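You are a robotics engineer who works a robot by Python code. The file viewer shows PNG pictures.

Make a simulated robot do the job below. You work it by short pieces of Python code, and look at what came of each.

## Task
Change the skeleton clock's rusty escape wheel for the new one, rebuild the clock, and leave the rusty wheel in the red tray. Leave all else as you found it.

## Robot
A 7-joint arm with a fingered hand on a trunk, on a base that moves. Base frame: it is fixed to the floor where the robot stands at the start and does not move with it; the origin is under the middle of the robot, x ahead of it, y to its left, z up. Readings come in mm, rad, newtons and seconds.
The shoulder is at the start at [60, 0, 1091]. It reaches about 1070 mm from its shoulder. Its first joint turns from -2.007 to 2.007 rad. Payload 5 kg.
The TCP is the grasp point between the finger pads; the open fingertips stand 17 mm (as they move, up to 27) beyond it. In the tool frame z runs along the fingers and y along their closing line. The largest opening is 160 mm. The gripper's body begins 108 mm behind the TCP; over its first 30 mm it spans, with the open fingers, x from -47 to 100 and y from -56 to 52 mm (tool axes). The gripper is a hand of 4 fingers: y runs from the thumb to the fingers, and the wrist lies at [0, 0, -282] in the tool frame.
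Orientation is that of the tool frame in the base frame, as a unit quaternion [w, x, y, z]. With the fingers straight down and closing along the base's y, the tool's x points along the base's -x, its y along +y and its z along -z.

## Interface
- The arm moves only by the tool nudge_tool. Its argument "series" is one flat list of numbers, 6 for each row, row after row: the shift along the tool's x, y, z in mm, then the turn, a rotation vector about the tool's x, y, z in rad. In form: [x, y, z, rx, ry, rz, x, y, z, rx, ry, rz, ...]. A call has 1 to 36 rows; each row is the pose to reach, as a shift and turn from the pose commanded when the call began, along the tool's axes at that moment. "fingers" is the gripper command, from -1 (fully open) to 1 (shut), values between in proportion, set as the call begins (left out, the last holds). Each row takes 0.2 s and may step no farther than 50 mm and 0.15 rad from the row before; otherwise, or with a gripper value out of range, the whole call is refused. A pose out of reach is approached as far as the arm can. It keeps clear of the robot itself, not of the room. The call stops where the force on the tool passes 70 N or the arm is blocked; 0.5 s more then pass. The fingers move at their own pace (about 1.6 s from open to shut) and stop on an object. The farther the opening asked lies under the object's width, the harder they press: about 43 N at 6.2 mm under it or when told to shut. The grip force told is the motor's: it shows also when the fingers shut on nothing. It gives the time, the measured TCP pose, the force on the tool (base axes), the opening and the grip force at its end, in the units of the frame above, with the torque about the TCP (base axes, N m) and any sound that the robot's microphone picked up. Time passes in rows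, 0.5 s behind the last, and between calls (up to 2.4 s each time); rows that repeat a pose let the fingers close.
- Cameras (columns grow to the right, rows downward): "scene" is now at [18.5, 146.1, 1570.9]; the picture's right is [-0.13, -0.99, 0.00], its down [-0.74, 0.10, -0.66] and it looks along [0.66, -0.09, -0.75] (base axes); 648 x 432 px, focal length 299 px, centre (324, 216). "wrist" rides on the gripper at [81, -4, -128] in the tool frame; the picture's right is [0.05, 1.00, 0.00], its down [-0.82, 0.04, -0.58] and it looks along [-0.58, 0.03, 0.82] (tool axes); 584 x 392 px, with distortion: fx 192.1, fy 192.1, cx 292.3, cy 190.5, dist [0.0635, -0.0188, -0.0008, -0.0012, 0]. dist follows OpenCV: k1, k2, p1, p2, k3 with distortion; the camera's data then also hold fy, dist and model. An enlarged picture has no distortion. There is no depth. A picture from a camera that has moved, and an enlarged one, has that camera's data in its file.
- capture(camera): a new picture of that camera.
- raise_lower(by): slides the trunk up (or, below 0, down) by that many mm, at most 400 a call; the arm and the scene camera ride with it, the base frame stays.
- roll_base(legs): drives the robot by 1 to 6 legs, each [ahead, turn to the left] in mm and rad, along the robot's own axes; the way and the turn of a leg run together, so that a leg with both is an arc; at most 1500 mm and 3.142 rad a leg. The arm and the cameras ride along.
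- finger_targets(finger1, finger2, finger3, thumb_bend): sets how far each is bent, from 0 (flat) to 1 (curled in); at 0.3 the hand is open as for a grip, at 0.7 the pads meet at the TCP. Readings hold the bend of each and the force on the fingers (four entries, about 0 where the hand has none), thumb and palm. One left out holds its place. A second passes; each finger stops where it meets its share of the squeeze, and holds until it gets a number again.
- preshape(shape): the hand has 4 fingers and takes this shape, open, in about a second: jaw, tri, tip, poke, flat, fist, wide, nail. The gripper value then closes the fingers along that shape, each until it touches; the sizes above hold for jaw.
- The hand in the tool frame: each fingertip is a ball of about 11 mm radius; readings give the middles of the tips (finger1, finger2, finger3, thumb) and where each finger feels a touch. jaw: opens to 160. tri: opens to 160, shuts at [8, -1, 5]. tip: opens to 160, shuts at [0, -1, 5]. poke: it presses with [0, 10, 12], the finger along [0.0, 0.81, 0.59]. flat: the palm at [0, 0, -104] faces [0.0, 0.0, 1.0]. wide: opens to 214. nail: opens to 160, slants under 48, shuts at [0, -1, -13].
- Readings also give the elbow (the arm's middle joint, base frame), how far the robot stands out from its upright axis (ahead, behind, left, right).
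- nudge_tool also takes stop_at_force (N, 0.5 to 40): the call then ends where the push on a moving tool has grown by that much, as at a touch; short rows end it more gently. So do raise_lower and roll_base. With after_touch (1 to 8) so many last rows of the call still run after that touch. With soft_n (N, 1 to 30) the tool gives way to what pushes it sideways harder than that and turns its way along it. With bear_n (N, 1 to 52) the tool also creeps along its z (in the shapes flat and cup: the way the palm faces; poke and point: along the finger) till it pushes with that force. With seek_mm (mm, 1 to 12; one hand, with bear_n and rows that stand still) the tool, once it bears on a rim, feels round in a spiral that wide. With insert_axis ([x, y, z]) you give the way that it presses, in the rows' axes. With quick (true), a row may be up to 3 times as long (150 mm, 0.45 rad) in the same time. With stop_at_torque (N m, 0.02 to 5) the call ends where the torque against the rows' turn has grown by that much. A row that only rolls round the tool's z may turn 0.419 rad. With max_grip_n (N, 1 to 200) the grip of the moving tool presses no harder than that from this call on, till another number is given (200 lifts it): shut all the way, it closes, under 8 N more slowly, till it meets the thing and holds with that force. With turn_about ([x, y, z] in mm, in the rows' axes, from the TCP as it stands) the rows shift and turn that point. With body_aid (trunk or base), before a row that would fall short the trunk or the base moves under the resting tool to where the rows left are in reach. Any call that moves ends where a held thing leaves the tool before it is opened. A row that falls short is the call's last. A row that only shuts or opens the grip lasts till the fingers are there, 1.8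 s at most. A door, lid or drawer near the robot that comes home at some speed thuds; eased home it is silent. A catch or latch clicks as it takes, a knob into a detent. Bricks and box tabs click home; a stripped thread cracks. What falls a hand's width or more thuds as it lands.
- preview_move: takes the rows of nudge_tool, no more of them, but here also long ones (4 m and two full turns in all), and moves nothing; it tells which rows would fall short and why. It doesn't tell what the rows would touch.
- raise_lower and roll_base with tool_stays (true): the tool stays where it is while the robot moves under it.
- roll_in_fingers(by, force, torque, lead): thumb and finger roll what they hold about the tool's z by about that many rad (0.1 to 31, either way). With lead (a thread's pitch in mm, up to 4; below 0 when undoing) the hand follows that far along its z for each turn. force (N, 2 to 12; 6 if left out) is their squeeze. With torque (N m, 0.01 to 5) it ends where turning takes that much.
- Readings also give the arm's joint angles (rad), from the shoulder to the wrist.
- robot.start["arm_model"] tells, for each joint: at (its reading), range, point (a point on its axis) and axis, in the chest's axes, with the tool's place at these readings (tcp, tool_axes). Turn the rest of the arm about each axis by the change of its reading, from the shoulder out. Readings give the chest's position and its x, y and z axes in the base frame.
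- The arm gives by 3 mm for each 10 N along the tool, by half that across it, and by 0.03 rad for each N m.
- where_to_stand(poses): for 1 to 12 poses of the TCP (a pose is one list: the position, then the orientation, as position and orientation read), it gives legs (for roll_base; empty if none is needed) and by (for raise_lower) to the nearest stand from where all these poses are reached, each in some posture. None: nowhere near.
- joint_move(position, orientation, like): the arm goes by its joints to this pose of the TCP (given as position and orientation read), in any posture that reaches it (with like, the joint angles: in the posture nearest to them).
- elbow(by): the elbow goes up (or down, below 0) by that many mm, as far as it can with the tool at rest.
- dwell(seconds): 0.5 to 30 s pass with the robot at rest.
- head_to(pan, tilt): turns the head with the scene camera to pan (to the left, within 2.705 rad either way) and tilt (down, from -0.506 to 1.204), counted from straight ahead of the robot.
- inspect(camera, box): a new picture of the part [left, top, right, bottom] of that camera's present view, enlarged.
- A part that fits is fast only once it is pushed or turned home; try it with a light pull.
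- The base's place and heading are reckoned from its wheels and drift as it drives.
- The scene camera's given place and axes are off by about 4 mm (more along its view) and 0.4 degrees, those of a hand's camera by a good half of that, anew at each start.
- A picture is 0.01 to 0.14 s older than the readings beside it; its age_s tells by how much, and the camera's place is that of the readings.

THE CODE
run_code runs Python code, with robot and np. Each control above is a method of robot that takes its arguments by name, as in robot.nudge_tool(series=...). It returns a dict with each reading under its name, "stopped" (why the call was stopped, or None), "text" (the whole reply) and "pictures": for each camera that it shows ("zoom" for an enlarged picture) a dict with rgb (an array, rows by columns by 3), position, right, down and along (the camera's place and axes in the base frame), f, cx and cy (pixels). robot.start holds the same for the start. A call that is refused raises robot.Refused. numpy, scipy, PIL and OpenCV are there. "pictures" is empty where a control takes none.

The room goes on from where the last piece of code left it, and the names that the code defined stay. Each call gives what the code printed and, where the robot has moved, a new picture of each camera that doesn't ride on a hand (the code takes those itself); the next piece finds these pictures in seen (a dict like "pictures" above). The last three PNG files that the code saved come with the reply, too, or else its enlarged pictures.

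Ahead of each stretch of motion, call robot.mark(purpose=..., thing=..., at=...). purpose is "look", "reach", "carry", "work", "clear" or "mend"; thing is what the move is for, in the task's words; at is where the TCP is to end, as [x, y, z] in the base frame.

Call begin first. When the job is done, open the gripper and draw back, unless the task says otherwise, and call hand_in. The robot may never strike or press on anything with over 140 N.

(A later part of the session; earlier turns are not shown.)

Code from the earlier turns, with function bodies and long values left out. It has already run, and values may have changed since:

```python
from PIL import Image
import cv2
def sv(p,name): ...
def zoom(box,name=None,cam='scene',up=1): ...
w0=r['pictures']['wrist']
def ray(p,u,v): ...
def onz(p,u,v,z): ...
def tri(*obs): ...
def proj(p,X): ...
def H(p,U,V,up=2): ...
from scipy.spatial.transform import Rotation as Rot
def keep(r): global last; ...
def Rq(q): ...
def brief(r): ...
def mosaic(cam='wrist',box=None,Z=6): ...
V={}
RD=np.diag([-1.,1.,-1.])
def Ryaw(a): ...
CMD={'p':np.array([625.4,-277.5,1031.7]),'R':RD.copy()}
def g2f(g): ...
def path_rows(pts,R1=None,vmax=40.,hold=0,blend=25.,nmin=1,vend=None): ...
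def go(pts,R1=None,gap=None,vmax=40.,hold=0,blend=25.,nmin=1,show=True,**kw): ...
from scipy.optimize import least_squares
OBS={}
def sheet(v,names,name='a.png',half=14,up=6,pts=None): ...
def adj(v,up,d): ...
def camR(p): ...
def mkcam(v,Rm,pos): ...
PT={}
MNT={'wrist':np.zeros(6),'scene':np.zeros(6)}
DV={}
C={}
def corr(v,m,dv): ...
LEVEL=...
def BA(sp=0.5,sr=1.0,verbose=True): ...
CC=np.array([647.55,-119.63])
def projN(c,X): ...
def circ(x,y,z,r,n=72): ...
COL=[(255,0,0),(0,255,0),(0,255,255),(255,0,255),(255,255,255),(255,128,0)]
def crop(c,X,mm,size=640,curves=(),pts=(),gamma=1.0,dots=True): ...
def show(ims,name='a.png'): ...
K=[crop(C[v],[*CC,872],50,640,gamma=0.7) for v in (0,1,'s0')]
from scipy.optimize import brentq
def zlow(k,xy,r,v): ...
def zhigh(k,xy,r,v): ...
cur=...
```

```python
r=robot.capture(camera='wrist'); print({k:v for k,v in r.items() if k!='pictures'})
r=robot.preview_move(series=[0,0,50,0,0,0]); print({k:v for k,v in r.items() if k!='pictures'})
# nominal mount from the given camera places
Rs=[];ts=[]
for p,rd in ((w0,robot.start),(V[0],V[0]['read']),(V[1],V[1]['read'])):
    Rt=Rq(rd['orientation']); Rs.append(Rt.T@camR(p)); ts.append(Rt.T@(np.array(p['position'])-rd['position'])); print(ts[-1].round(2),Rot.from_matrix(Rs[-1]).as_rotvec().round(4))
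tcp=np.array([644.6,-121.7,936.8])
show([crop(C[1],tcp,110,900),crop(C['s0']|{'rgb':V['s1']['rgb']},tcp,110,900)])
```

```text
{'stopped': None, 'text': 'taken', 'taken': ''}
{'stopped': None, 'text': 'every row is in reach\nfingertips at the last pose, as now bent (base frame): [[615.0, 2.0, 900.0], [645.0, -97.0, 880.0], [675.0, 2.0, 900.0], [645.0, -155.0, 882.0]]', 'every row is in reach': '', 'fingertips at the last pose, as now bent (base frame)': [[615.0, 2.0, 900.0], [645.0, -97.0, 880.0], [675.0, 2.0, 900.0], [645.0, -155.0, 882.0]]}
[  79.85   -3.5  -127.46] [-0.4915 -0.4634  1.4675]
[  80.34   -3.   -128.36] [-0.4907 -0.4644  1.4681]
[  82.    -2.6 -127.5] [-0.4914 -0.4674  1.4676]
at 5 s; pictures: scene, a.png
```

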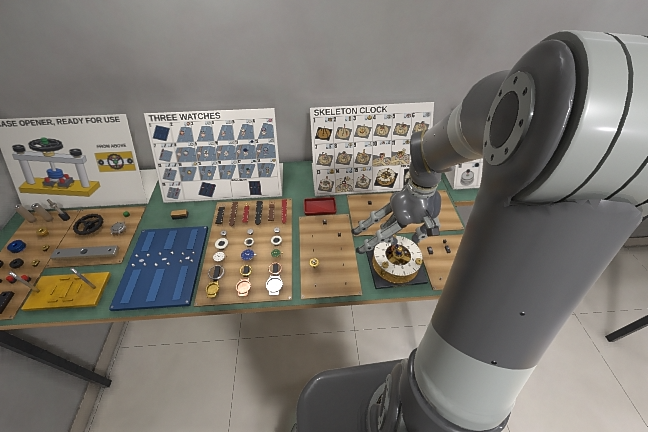

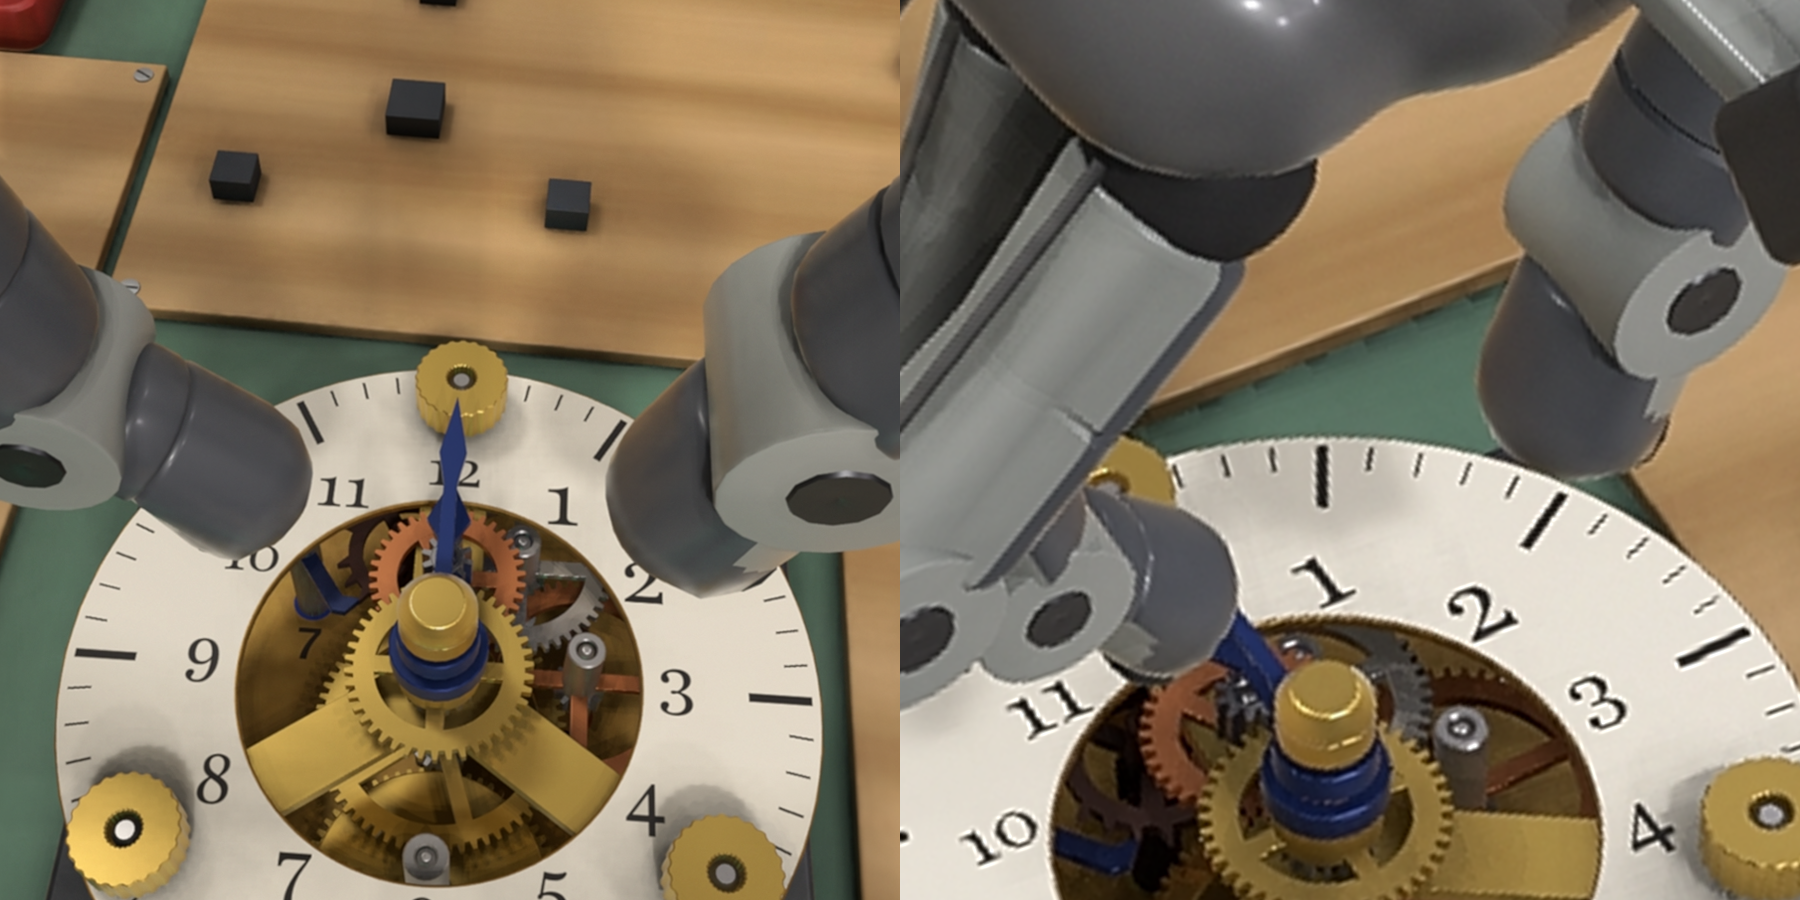

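```python
def sph(c,X,r,n=60):
    X=np.array(X,float); d=X-c['position']; L=np.linalg.norm(d); a=d/L; e1=np.cross(a,[0,0,1.]); e1/=np.linalg.norm(e1); e2=np.cross(a,e1)
    t=np.linspace(0,2*np.pi,n); rr=r*np.sqrt(1-(r/L)**2)
    return X-a*r*r/L+rr*(np.outer(np.cos(t),e1)+np.outer(np.sin(t),e2))
C['s1']=mkcam('s1',*corr('s1',MNT['scene'],np.zeros(6)))
F2=np.array([645,-97,930.]); TH=np.array([645,-155,932.])
KK=[crop(c,tcp,100,900,[sph(c,F2,11),sph(c,TH,12.5)],[F2,TH]) for c in (C[1],C['s1'])]; show(KK)
```

```text
at 5 s; pictures: a.png
```

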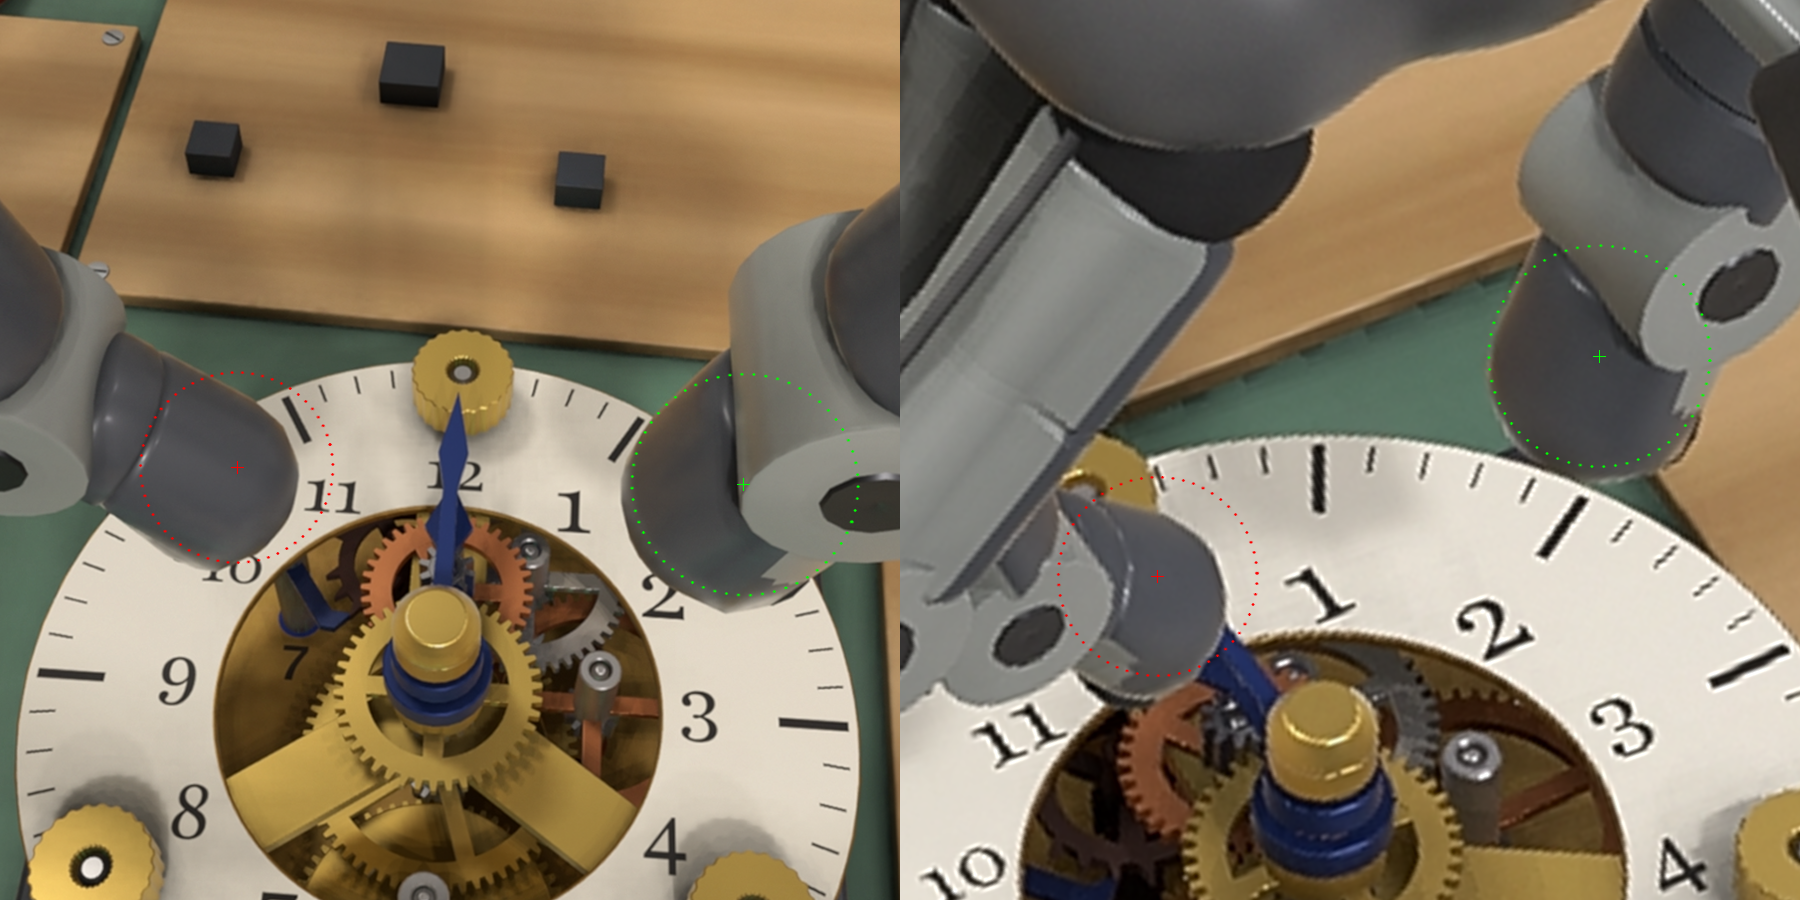

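```python
V['1b']=mosaic('wrist',[170,130,400,240]); C['1b']=mkcam('1b',*corr('1b',MNT['wrist'],DV[1])); print(V['1b']['position'])
V['s1b']=mosaic('scene',[360,205,450,270]); C['s1b']=mkcam('s1b',*corr('s1b',MNT['scene'],np.zeros(6)))
print(tri((C[1],589,941),(KK[1],838,283)), tri((C[1],1349,967),(KK[1],130,638)))
def circx(P,r,x=None,n=60):
    a=np.linspace(0,2*np.pi,n); return np.c_[np.full(n,P[0] if x is None else x),P[1]+r*np.cos(a),P[2]+r*np.sin(a)]
KK2=[crop(c,tcp+[0,0,10],140,950,[sph(c,F2,11),sph(c,TH,12.5)],[F2,TH]) for c in (C['1b'],C['s1b'])]; show(KK2)
```

```text
[ 563.2 -124.9 1064.8]
(array([ 628.8, -162. ,  956.4]), [0.1, 0.1]) (array([633.5, -74.7, 946.4]), [0.0, 0.0])
at 5 s; pictures: a.png
```

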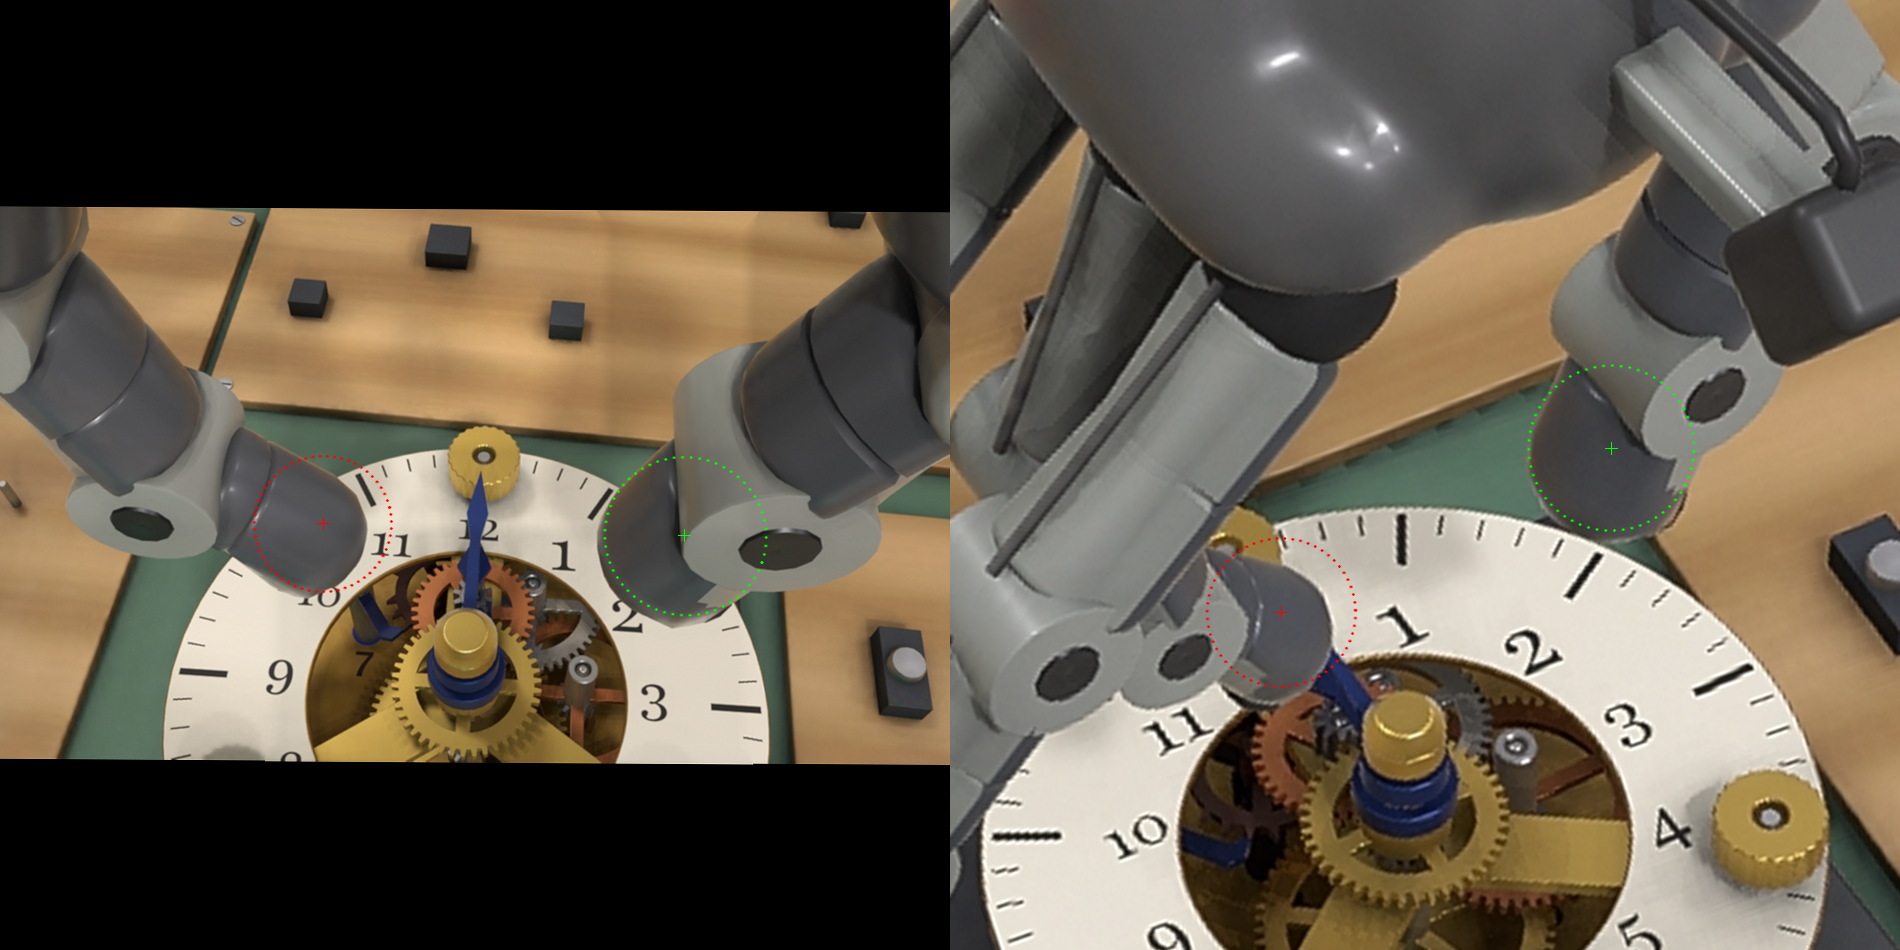

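```python
JT=np.array([628.8,-162,956.4]); JF=np.array([633.5,-74.7,946.4])
cs=lambda J,r,xs:[circx(J,r,x,90) for x in xs]
a=crop(C[1],JT+[14,0,0],60,600,cs(JT,13.2,[629.8,656,659])); b=crop(C['s1b'],JT+[14,0,0],60,600,cs(JT,13.2,[629.8,656,659]))
c=crop(C[1],JF+[11,0,0],50,600,cs(JF,11,[634.3,652,655]))
show([a,b,c])
```

```text
at 5 s; pictures: a.png
```

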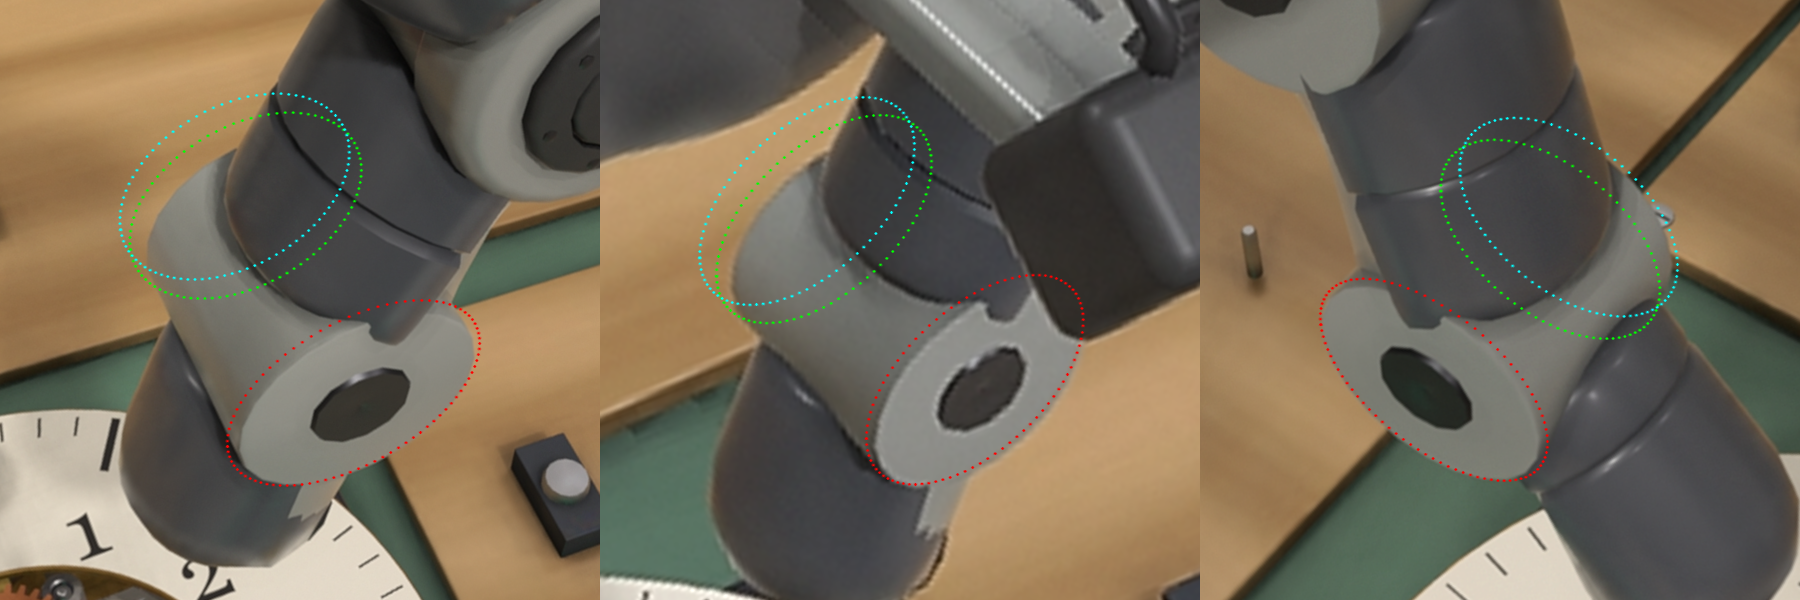

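```python
def onx(p,u,v,x):
    o,d=ray(p,u,v); return o+d*(x-o[0])/d[0]
print('cam1',C[1]['position'].round(2),'cam0',C[0]['position'].round(2))
# everything relative to the camera, in base axes (tool is upright in both views)
dx=633.5-C[1]['position'][0]
J=[];T=[]
for c,uv,off,t in ((C[0],(1304,972),0,(89.4,6.8)),(C[0],(1747,789),-30,(121.8,-12.3)),(C[1],(1349,967),0,(25.5,6.4))):
    j=onx(c,*uv,c['position'][0]+dx+off)-c['position']; J.append(j[1:]); T.append([t[0],-t[1]]); print(j.round(2),t)
J=np.array(J);T=np.array(T)
for d in ([3.5,-128],[4.5,-128],[5.5,-128],[4.5,-129.5],[4.5,-126.5]):
    v=T+d-J; print(d,np.linalg.norm(v,axis=1).round(2),np.degrees(np.arctan2(v[:,0],-v[:,1])).round(0))
s=least_squares(lambda x:np.linalg.norm(T+x[:2]-J,axis=1)-x[2],[4,-128,27]); print(s.x)
print('visual centre',onz(C[1],944.5,950,931),onz(C[1],807,945,932),onz(C[1],1082,958,930))
```

```text
cam1 [ 564.12 -126.52 1064.92] cam0 [ 545.37 -281.73 1160.05]
[  69.38   92.12 -111.22] (89.4, 6.8)
[ 39.38 114.15 -98.61] (121.8, -12.3)
[  69.38   51.84 -118.55] (25.5, 6.4)
[3.5, -128] [23.59 20.4  27.8 ] [  2.  33. -55.]
[4.5, -128] [23.64 20.96 26.98] [  4.  35. -54.]
[5.5, -128] [23.74 21.56 26.18] [  7.  38. -53.]
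[4.5, -129.5] [25.14 22.2  27.89] [  4.  33. -52.]
[4.5, -126.5] [22.15 19.76 26.13] [  5.  38. -57.]
[   8.82957219 -125.70828611   22.14414594]
visual centre [ 642.70528312 -122.9491587   931.        ] [ 642.30796745 -141.25278902  932.        ] [ 643.56894478 -104.18967289  930.        ]
at 5 s; pictures: none, as the robot has not moved
```

```python
from scipy.ndimage import map_coordinates, gaussian_filter
def ortho(c,X,mm,res=0.05):
    n=int(round(mm/res)); g=(np.arange(n)-(n-1)/2)*res
    # picture up = +x, picture right = -y
    P=np.stack([X[0]-g[:,None]+0*g[None,:],X[1]-g[None,:]+0*g[:,None],np.full((n,n),float(X[2]))],-1)
    uv=projN(c,P.reshape(-1,3)).reshape(n,n,2).astype(np.float32)-.5
    return cv2.remap(c['rgb'],uv[...,0],uv[...,1],cv2.INTER_CUBIC),g
def finddisc(c,X,r,search=1.2,arc=None,res=0.05):
    """centre of a level circle of radius r near X; returns point on that level, score"""
    im,g=ortho(c,X,2*(r+search)+1.2,res); n=len(g)
    if (im.max(2)==0).mean()>0.02: return None,0
    f=gaussian_filter(np.sqrt(im.astype(np.float32)+8),(2,2,0)); gy,gx=np.gradient(f,axis=(0,1))
    a=np.linspace(0,2*np.pi,72,endpoint=False) if arc is None else np.radians(np.linspace(arc[0],arc[1],48))
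    m=int(search/res); c0=(n-1)/2; S=np.zeros((2*m+1,2*m+1),np.float32)
    for t in a:   # t: base-frame bearing
        di,dj=-np.cos(t),-np.sin(t); G=np.sqrt(np.linalg.norm(gy*di+gx*dj,axis=2)+1e-6)
        S+=cv2.getRectSubPix(G.astype(np.float32),(2*m+1,2*m+1),(c0+dj*r/res,c0+di*r/res))
    S=gaussian_filter(S,1.0)/len(a); i,j=np.unravel_index(S.argmax(),S.shape)
    if min(i,j)==0 or max(i,j)==2*m: return None,0
    di=0.5*(S[i-1,j]-S[i+1,j])/(S[i-1,j]-2*S[i,j]+S[i+1,j]); dj=0.5*(S[i,j-1]-S[i,j+1])/(S[i,j-1]-2*S[i,j]+S[i,j+1])
    return np.array([X[0]-(i+di-m)*res,X[1]-(j+dj-m)*res,X[2]]),float(S[i,j]-np.median(S))
for n,v,rs in (('sA_FL',1,np.arange(2.6,3.6,.1)),('pinN1',1,np.arange(1.6,2.4,.1)),('pinR4',1,np.arange(.8,1.5,.1)),('minpeg',1,np.arange(2,3.2,.1)),('hourpeg',1,np.arange(3.8,5,.1)),('stud4',1,np.arange(1,2,.1)),('arb3',1,np.arange(2.6,3.8,.1)),('barrel',1,np.arange(2.8,4.2,.1))):
    o=[(finddisc(C[v],PT[n],r_,0.8),r_) for r_ in rs]; b=max(o,key=lambda t:t[0][1]); print(n,'r',round(b[1],2),(b[0][0]-PT[n]).round(2),round(b[0][1],3))
```

```text
sA_FL r 3.0 [ 0.05 -0.    0.  ] 0.39
pinN1 r 1.9 [-0.02 -0.01  0.  ] 0.374
pinR4 r 1.0 [-0.01  0.02  0.  ] 0.386
minpeg r 2.8 [0.08 0.04 0.  ] 0.346
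hourpeg r 4.5 [ 0.21 -0.01  0.  ] 0.341
stud4 r 1.5 [ 0.04 -0.02  0.  ] 0.537
arb3 r 3.6 [0.08 0.02 0.  ] 0.354
barrel r 4.0 [0.12 0.1  0.  ] 0.361
at 5 s; pictures: none, as the robot has not moved
```

```python
LM={n:3.0 for n in PT if n[0]=='s' and n[1] in 'ABC'}
LM.update({n:1.9 for n in ('pinN1','pinN2','pinN3')}); LM.update({n:1.0 for n in ('pinR2','pinR3','pinR4','pinL1','pinL2','pinL4')})
LM.update(minpeg=2.75,hourpeg=4.5,stud4=1.5,stud8=1.5,stud12=1.5,arb3=3.6,arb4=3.6,barrel=4.0)
RTC=Rot.from_rotvec([-0.4912,-0.4650,1.4677]).as_matrix()@Rot.from_rotvec(MNT['wrist'][3:]*1e-3).as_matrix()   # camera axes in the tool
TTC=np.array([80.2,-6.3,-127.5])
def toolof(c):
    Rt=np.c_[c['right'],c['down'],c['along']]@RTC.T; return c['position']-Rt@TTC,Rt
def locate(v,skip=(),verbose=True,sp=0.6,sr=0.8):
    m=MNT[V[v]['cam']]; dv=np.zeros(6); c=mkcam(v,*corr(v,m,dv)); Hh,Ww=c['rgb'].shape[:2]; ob={}
    for it,srch in enumerate((1.6,0.6)):
        ob={}
        for n,r_ in LM.items():
            if n in skip or (PT[n]-c['position'])@c['along']<30: continue
            u,w_=projN(c,PT[n])[0]
            if not(8<u<Ww-8 and 8<w_<Hh-8): continue
            X,s=finddisc(c,PT[n],r_,srch+(np.linalg.norm(PT[n]-c['position'])>300)*0.3)
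            if X is not None and s>(0.2 if it==0 else 0.17): ob[n]=projN(c,X)[0]
        if not ob: break
        P=np.array([PT[n] for n in ob]); U=np.array(list(ob.values()))
        def res(d): return np.r_[(projN(mkcam(v,*corr(v,m,d)),P)-U).ravel()/0.6,d[:3]/sp,d[3:]/sr]
        dv=least_squares(res,dv,loss='cauchy',f_scale=2.0).x; c=mkcam(v,*corr(v,m,dv))
    e={n:float(np.linalg.norm(projN(c,PT[n])[0]-ob[n])) for n in ob}
    V[v]['obs']={n:tuple(ob[n]) for n in ob if e[n]<2.5}; DV[v]=dv; C[v]=c
    if verbose: print('view',v,'dv',dv.round(2),{n:round(x,1) for n,x in e.items()})
    return c
NV=[2]
def look(box=[130,10,460,270],sync=True,skip=(),save=None):
    v=NV[0]; NV[0]+=1; V[v]=mosaic('wrist',box); c=locate(v,skip); p,Rt=toolof(c); c['tp']=p; c['tR']=Rt; c['v']=v
    print('tool',p.round(2),'cmd',CMD['p'].round(2),'rot err mrad',(Rot.from_matrix(Rt@CMD['R'].T).as_rotvec()*1e3).round(1))
    if sync: CMD['p']=p.copy()
    if save: Image.fromarray(c['rgb']).save(save)
    return c
c=locate(1); p,Rt=toolof(c); print(p,Rot.from_matrix(Rt@RD.T).as_rotvec()*1e3); CMD['p']=p.copy()
def Rg(yaw=0,roll=4.0): return Rot.from_euler('z',yaw,degrees=True).as_matrix()@Rot.from_euler('x',roll,degrees=True).as_matrix()@RD
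GP=np.array([0,-1.5,5.1])   # pinch point in the tool frame
def tcp_for(X,R,g=None): return np.array(X,float)-R@(GP if g is None else np.array(g,float))
R4=Rg(0,4)
tgt=tcp_for([647.45,-119.65,882.5],R4); print(tgt)
robot.mark(purpose='reach',thing='cap of the hands',at=tgt.round().tolist())
r=go([tgt+[0,0,25],tgt],R1=R4,gap=26,vmax=16,hold=1)
c=look()
def tips(c,r=None):
    r=r or last; return [c['tp']+c['tR']@np.array(r['fingertips'][i]) for i in (1,3)]
f,t=tips(c); print(f.round(1),t.round(1))
sc=mosaic('scene',[360,215,450,285]); 
def scam(sc):
    V['_s']=sc; return mkcam('_s',*corr('_s',MNT['scene'],np.zeros(6)))
s=scam(sc)
show([crop(k,[*CC,882],70,900,[sph(k,f,11),sph(k,t,12.5)],[f,t]) for k in (c,s)])
```

```text
view 1 dv [ 0.16 -0.41 -0.24  0.18 -0.02  0.15] {'sA_FL': 0.0, 'sC_FR': 0.1, 'pinN1': 0.5, 'pinN2': 0.1, 'pinR2': 0.1, 'pinR3': 0.4, 'pinR4': 0.2, 'pinL2': 0.2, 'minpeg': 0.2, 'hourpeg': 0.6, 'stud4': 0.2, 'stud8': 0.2, 'stud12': 0.2, 'arb3': 0.1, 'barrel': 0.6}
[ 644.46365974 -120.43388261  937.52648526] [-1.05098582 -1.73553485 -0.47586629]
[ 647.45       -118.50941194  887.69221137]
stopped: None | t=6.3 position=[647.2, -121.0, 886.0] orientation=[0.001, 0.001, 0.999, 0.033] force=[-0.4, 0.1, -0.3] wrist_torque=[0.0, 0.0, -0.01] finger_gap=25.9 grasp_force=0.0 finger forces=[0.0, 0.0, 0.0, 0.0, 0.0, 0.0] fingertips=[[30.7, 125.4, -14.8], [-0.1, 22.5, 5.6], [-30.0, 124.5, -15.3], [-0.4, -26.7, 4.1]]
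   > joints allow a turn about the tool's z of: [6.283, -1.571]
view 2 dv [ 0.16  2.4  -0.95 -0.47  0.22 -0.09] {'sA_FL': 0.2, 'sC_FR': 0.3, 'pinN1': 0.4, 'pinR2': 0.4, 'pinR3': 0.4, 'pinR4': 0.4, 'hourpeg': 0.8, 'stud4': 0.6, 'stud8': 0.2, 'stud12': 0.3, 'barrel': 0.6}
tool [ 647.71 -119.66  886.76] cmd [ 647.45 -118.51  887.69] rot err mrad [-4.4 -3.5 -2.7]
[647.9 -96.8 882.6] [ 648.1 -146.   880.9]
at 6 s; pictures: scene, a.png
```

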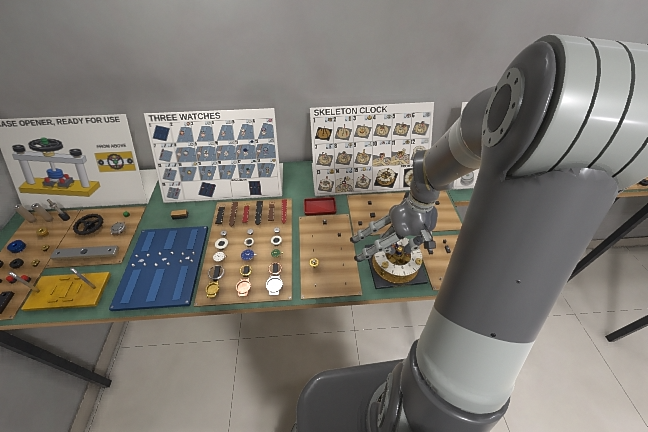

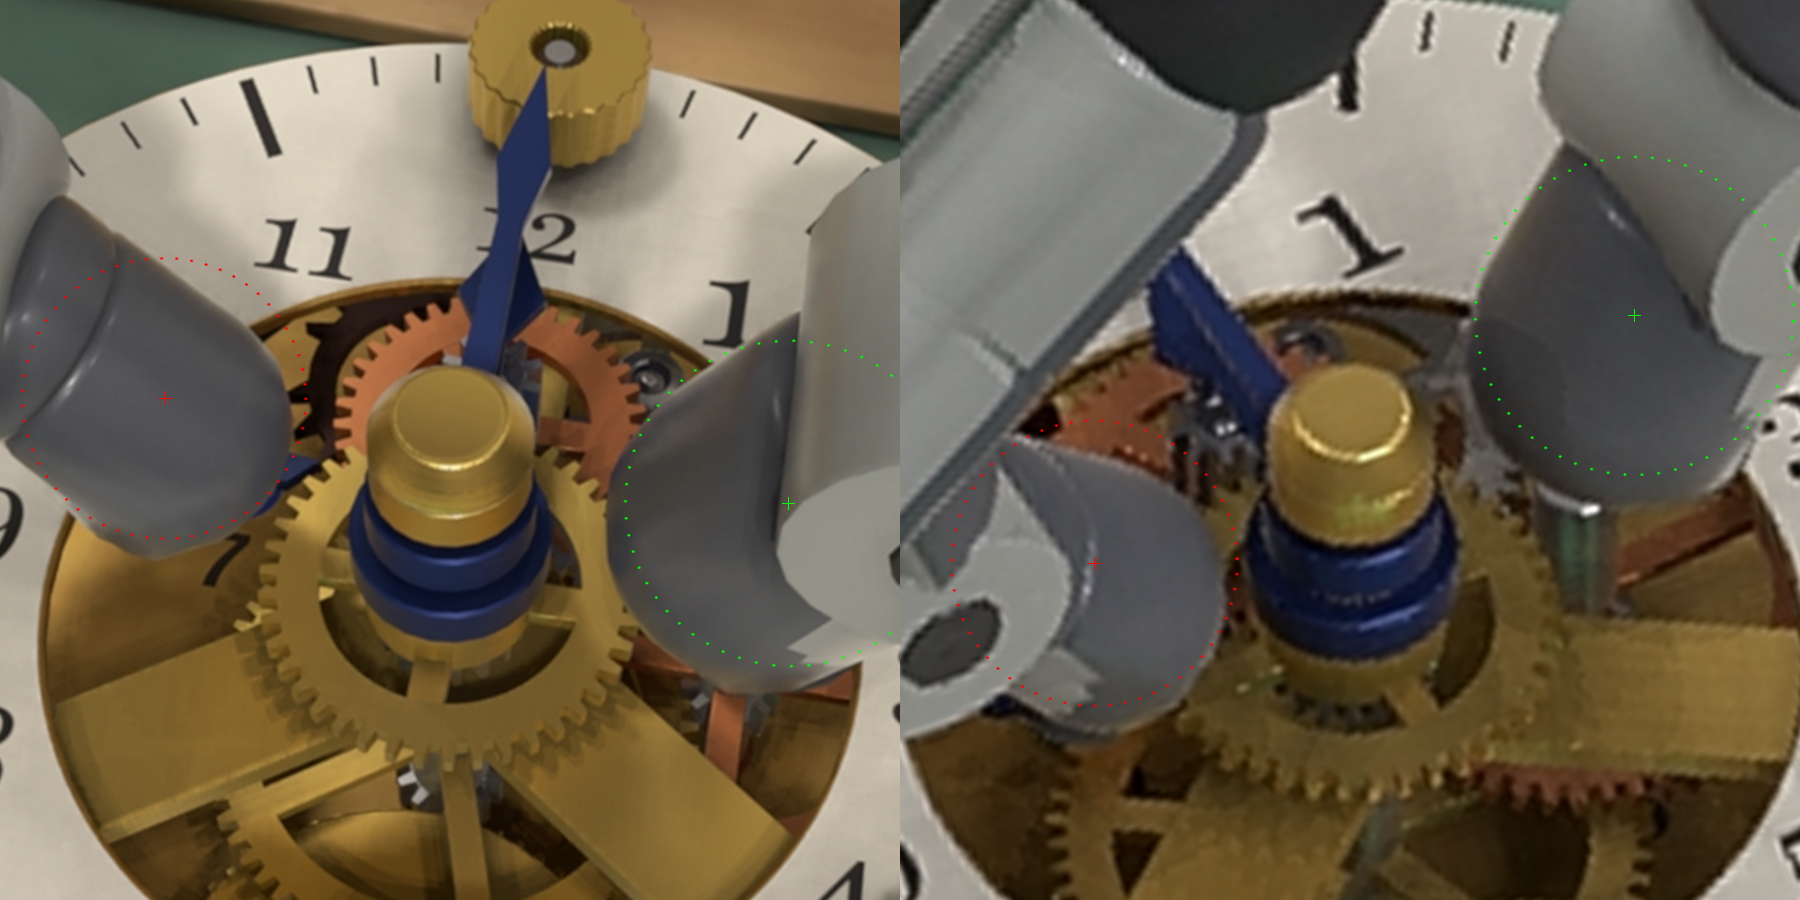

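```python
def planeview(c,O,ex,ey,mmx,mmy,res=0.1,pts=(),circs=()):
    gx=(np.arange(int(mmx/res))+.5)*res-mmx/2; gy=(np.arange(int(mmy/res))+.5)*res-mmy/2
    P=np.array(O)+gx[None,:,None]*np.array(ex)+gy[:,None,None]*np.array(ey)
    uv=projN(c,P.reshape(-1,3)).reshape(len(gy),len(gx),2).astype(np.float32)-.5
    im=cv2.remap(c['rgb'],uv[...,0],uv[...,1],cv2.INTER_CUBIC); im=(255*(im/255.)**0.75).astype(np.uint8)
    for i,p_ in enumerate(pts):
        d=np.array(p_)-O; cv2.drawMarker(im,(int((d@ex+mmx/2)/res),int((d@ey+mmy/2)/res)),COL[i%6],cv2.MARKER_CROSS,16,1)
    return im
c1=C[1]; p1,Rt1=toolof(c1); F1=p1+Rt1@np.array([0,25.5,6.2]); T1=p1+Rt1@np.array([0,-32.5,4.0])
im=planeview(c1,p1+[0,0,8],np.array([0,-1.,0]),np.array([0,0,-1.]),130,80,0.08,[F1,T1,[0,*JF[1:]],[0,*JT[1:]]])
Image.fromarray(im).save('a.png')
c0=C[0]; p0,Rt0=toolof(c0); F0=p0+Rt0@np.array([0,89.4,6.8]); J0=onx(c0,1304,972,c0['position'][0]+dx)
im=planeview(c0,F0+[0,0,8],np.array([0,-1.,0]),np.array([0,0,-1.]),70,80,0.08,[F0,J0]); Image.fromarray(im).save('b.png')
```

```text
at 6 s; pictures: a.png, b.png
```

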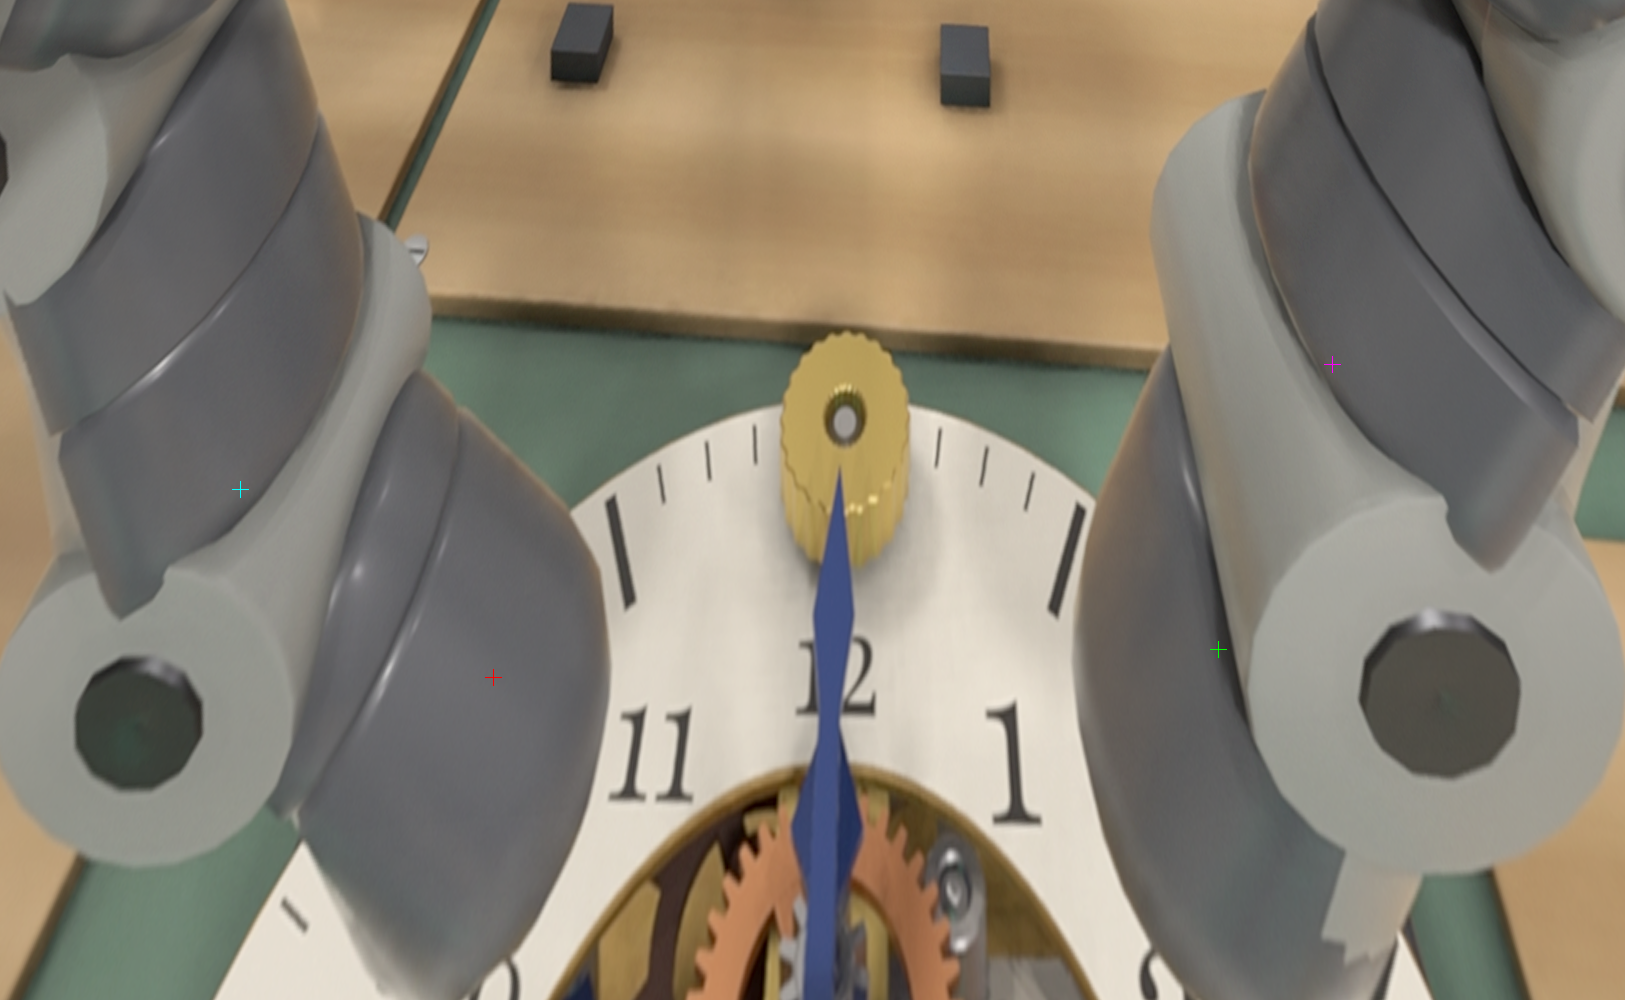

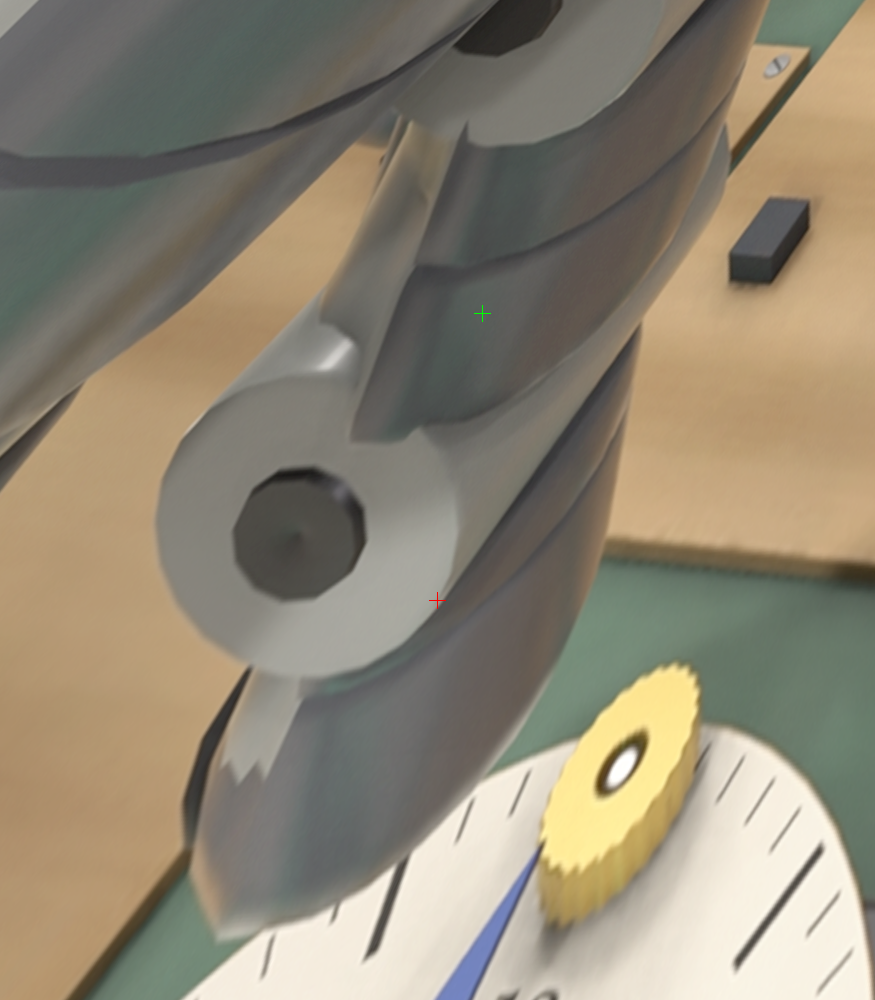

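```python
robot.mark(purpose='reach',thing='cap of the hands',at=[647,-119,887])
r=go(CMD['p']+[-0.5,1.0,0.6],hold=3,fingers=1,max_grip_n=10); print(r['text'])
BOXN=[190,60,400,240]
c=look(BOXN); f,t=tips(c); print(f.round(1),t.round(1))
show([crop(c,[*CC,882],60,900,[sph(c,f,11),sph(c,t,12.5)],[f,t])])
```

```text
stopped: None | t=7.5 position=[647.4, -119.5, 887.9] orientation=[0.001, 0.001, 0.999, 0.033] force=[0.1, 0.6, 1.2] wrist_torque=[-0.04, 0.02, 0.0] finger_gap=8.0 grasp_force=8.3 finger forces=[0.0, 1.7, 0.0, 0.1, 1.1, 0.0] fingertips=[[30.7, 125.4, -14.8], [-0.3, 13.2, 7.4], [-30.0, 124.5, -15.3], [0.3, -20.7, 4.0]]
   > mean force: [-0.29, -0.3, 0.09]
   > touch: [-, [0.1, 3.7, 8.3], -, [0.3, -9.1, 6.7]]
   > joints allow a turn about the tool's z of: [6.283, -1.571]
t: 7.5
position: [647.4, -119.5, 887.9]
orientation: [0.001, 0.001, 0.999, 0.033]
force: [0.1, 0.6, 1.2]
mean force: [-0.29, -0.3, 0.09]
wrist_torque: [-0.04, 0.02, 0.0]
finger_gap: 8.0
grasp_force: 8.3
shape: tip
bend: [0.01, 0.69, 0.01, 0.67]
finger forces: [0.0, 1.7, 0.0, 0.1, 1.1, 0.0]
fingertips: [[30.7, 125.4, -14.8], [-0.3, 13.2, 7.4], [-30.0, 124.5, -15.3], [0.3, -20.7, 4.0]]
touch: [-, [0.1, 3.7, 8.3], -, [0.3, -9.1, 6.7]]
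joint angles: [0.475, 0.297, 0.157, 2.171, -0.183, 0.808, -2.124]
elbow: [381.4, -63.6, 1451.1]
joints allow a turn about the tool's z of: [6.283, -1.571]
trunk travel left (down, up): [-700.0, 290.0]
robot x, y, heading: [184.4, 0.2, 0.0]
stands out: [528.0, 302.0, 345.0, 345.0]
chest position: [182.6, -0.5, 1090.4]
chest axes: [[1.0, 0.0001, 0.0], [-0.0001, 1.0, 0.0], [0.0, 0.0, 1.0]]
head pan, tilt: [-0.131, 0.848]
view 3 dv [ 0.66 -0.07 -0.01  0.09 -0.66 -0.65] {'pinR2': 0.6, 'stud4': 0.4, 'stud8': 0.1, 'stud12': 0.4, 'barrel': 0.7}
tool [ 647.49 -118.19  887.26] cmd [ 647.21 -118.66  887.36] rot err mrad [-4.2 -1.7 -2.6]
[ 647.8 -104.5  880.7] [ 647.1 -138.6  881.9]
at 7 s; pictures: scene, a.png
```

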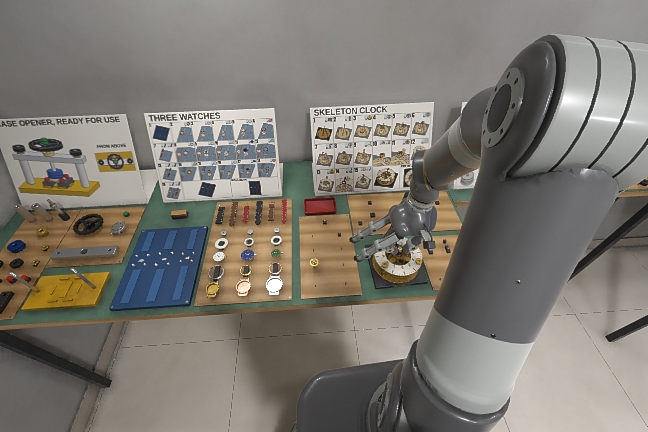

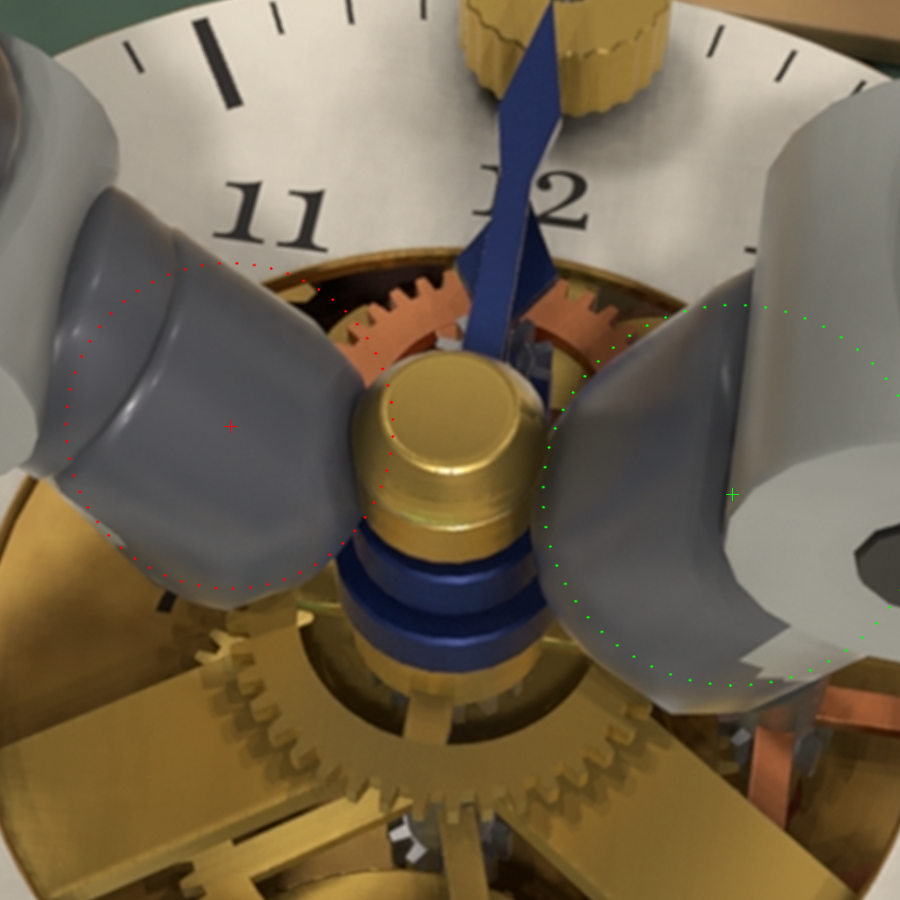

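```python
cg=c
robot.mark(purpose='carry',thing='cap of the hands',at=[647,-119,903])
r=go(CMD['p']+[0,0,16],vmax=4,hold=2,stop_at_force=8)
c=look(BOXN); s=scam(mosaic('scene',[365,220,445,275]))
show([crop(k,[*CC,888],60,900) for k in (c,s)])
```

```text
stopped: None | t=9.2 position=[646.3, -120.2, 901.0] orientation=[0.001, 0.001, 0.999, 0.033] force=[-0.1, -0.2, 0.7] wrist_torque=[-0.03, 0.02, -0.03] finger_gap=8.7 grasp_force=10.5 finger forces=[0.1, 8.7, 0.0, 0.0, 8.7, 0.1] fingertips=[[29.9, 96.7, 4.9], [0.0, 12.1, 4.8], [-30.0, 97.5, 4.3], [-0.4, -17.3, 3.8]]
   > mean force: [0.18, 0.39, -0.36]
   > touch: [-, [0.5, 5.5, 4.2], -, [0.1, -7.6, 3.0]]
   > joints allow a turn about the tool's z of: [6.283, -1.571]
   > heard: pop
view 4 dv [-0.02  0.21 -0.98 -0.26 -0.04 -0.13] {'pinR2': 0.4, 'stud4': 0.4, 'stud8': 0.2, 'stud12': 0.2, 'arb3': 0.5, 'barrel': 0.9}
tool [ 647.33 -118.28  902.78] cmd [ 647.49 -118.19  903.26] rot err mrad [-4.1 -2.7 -2.3]
at 9 s; pictures: scene, a.png
```

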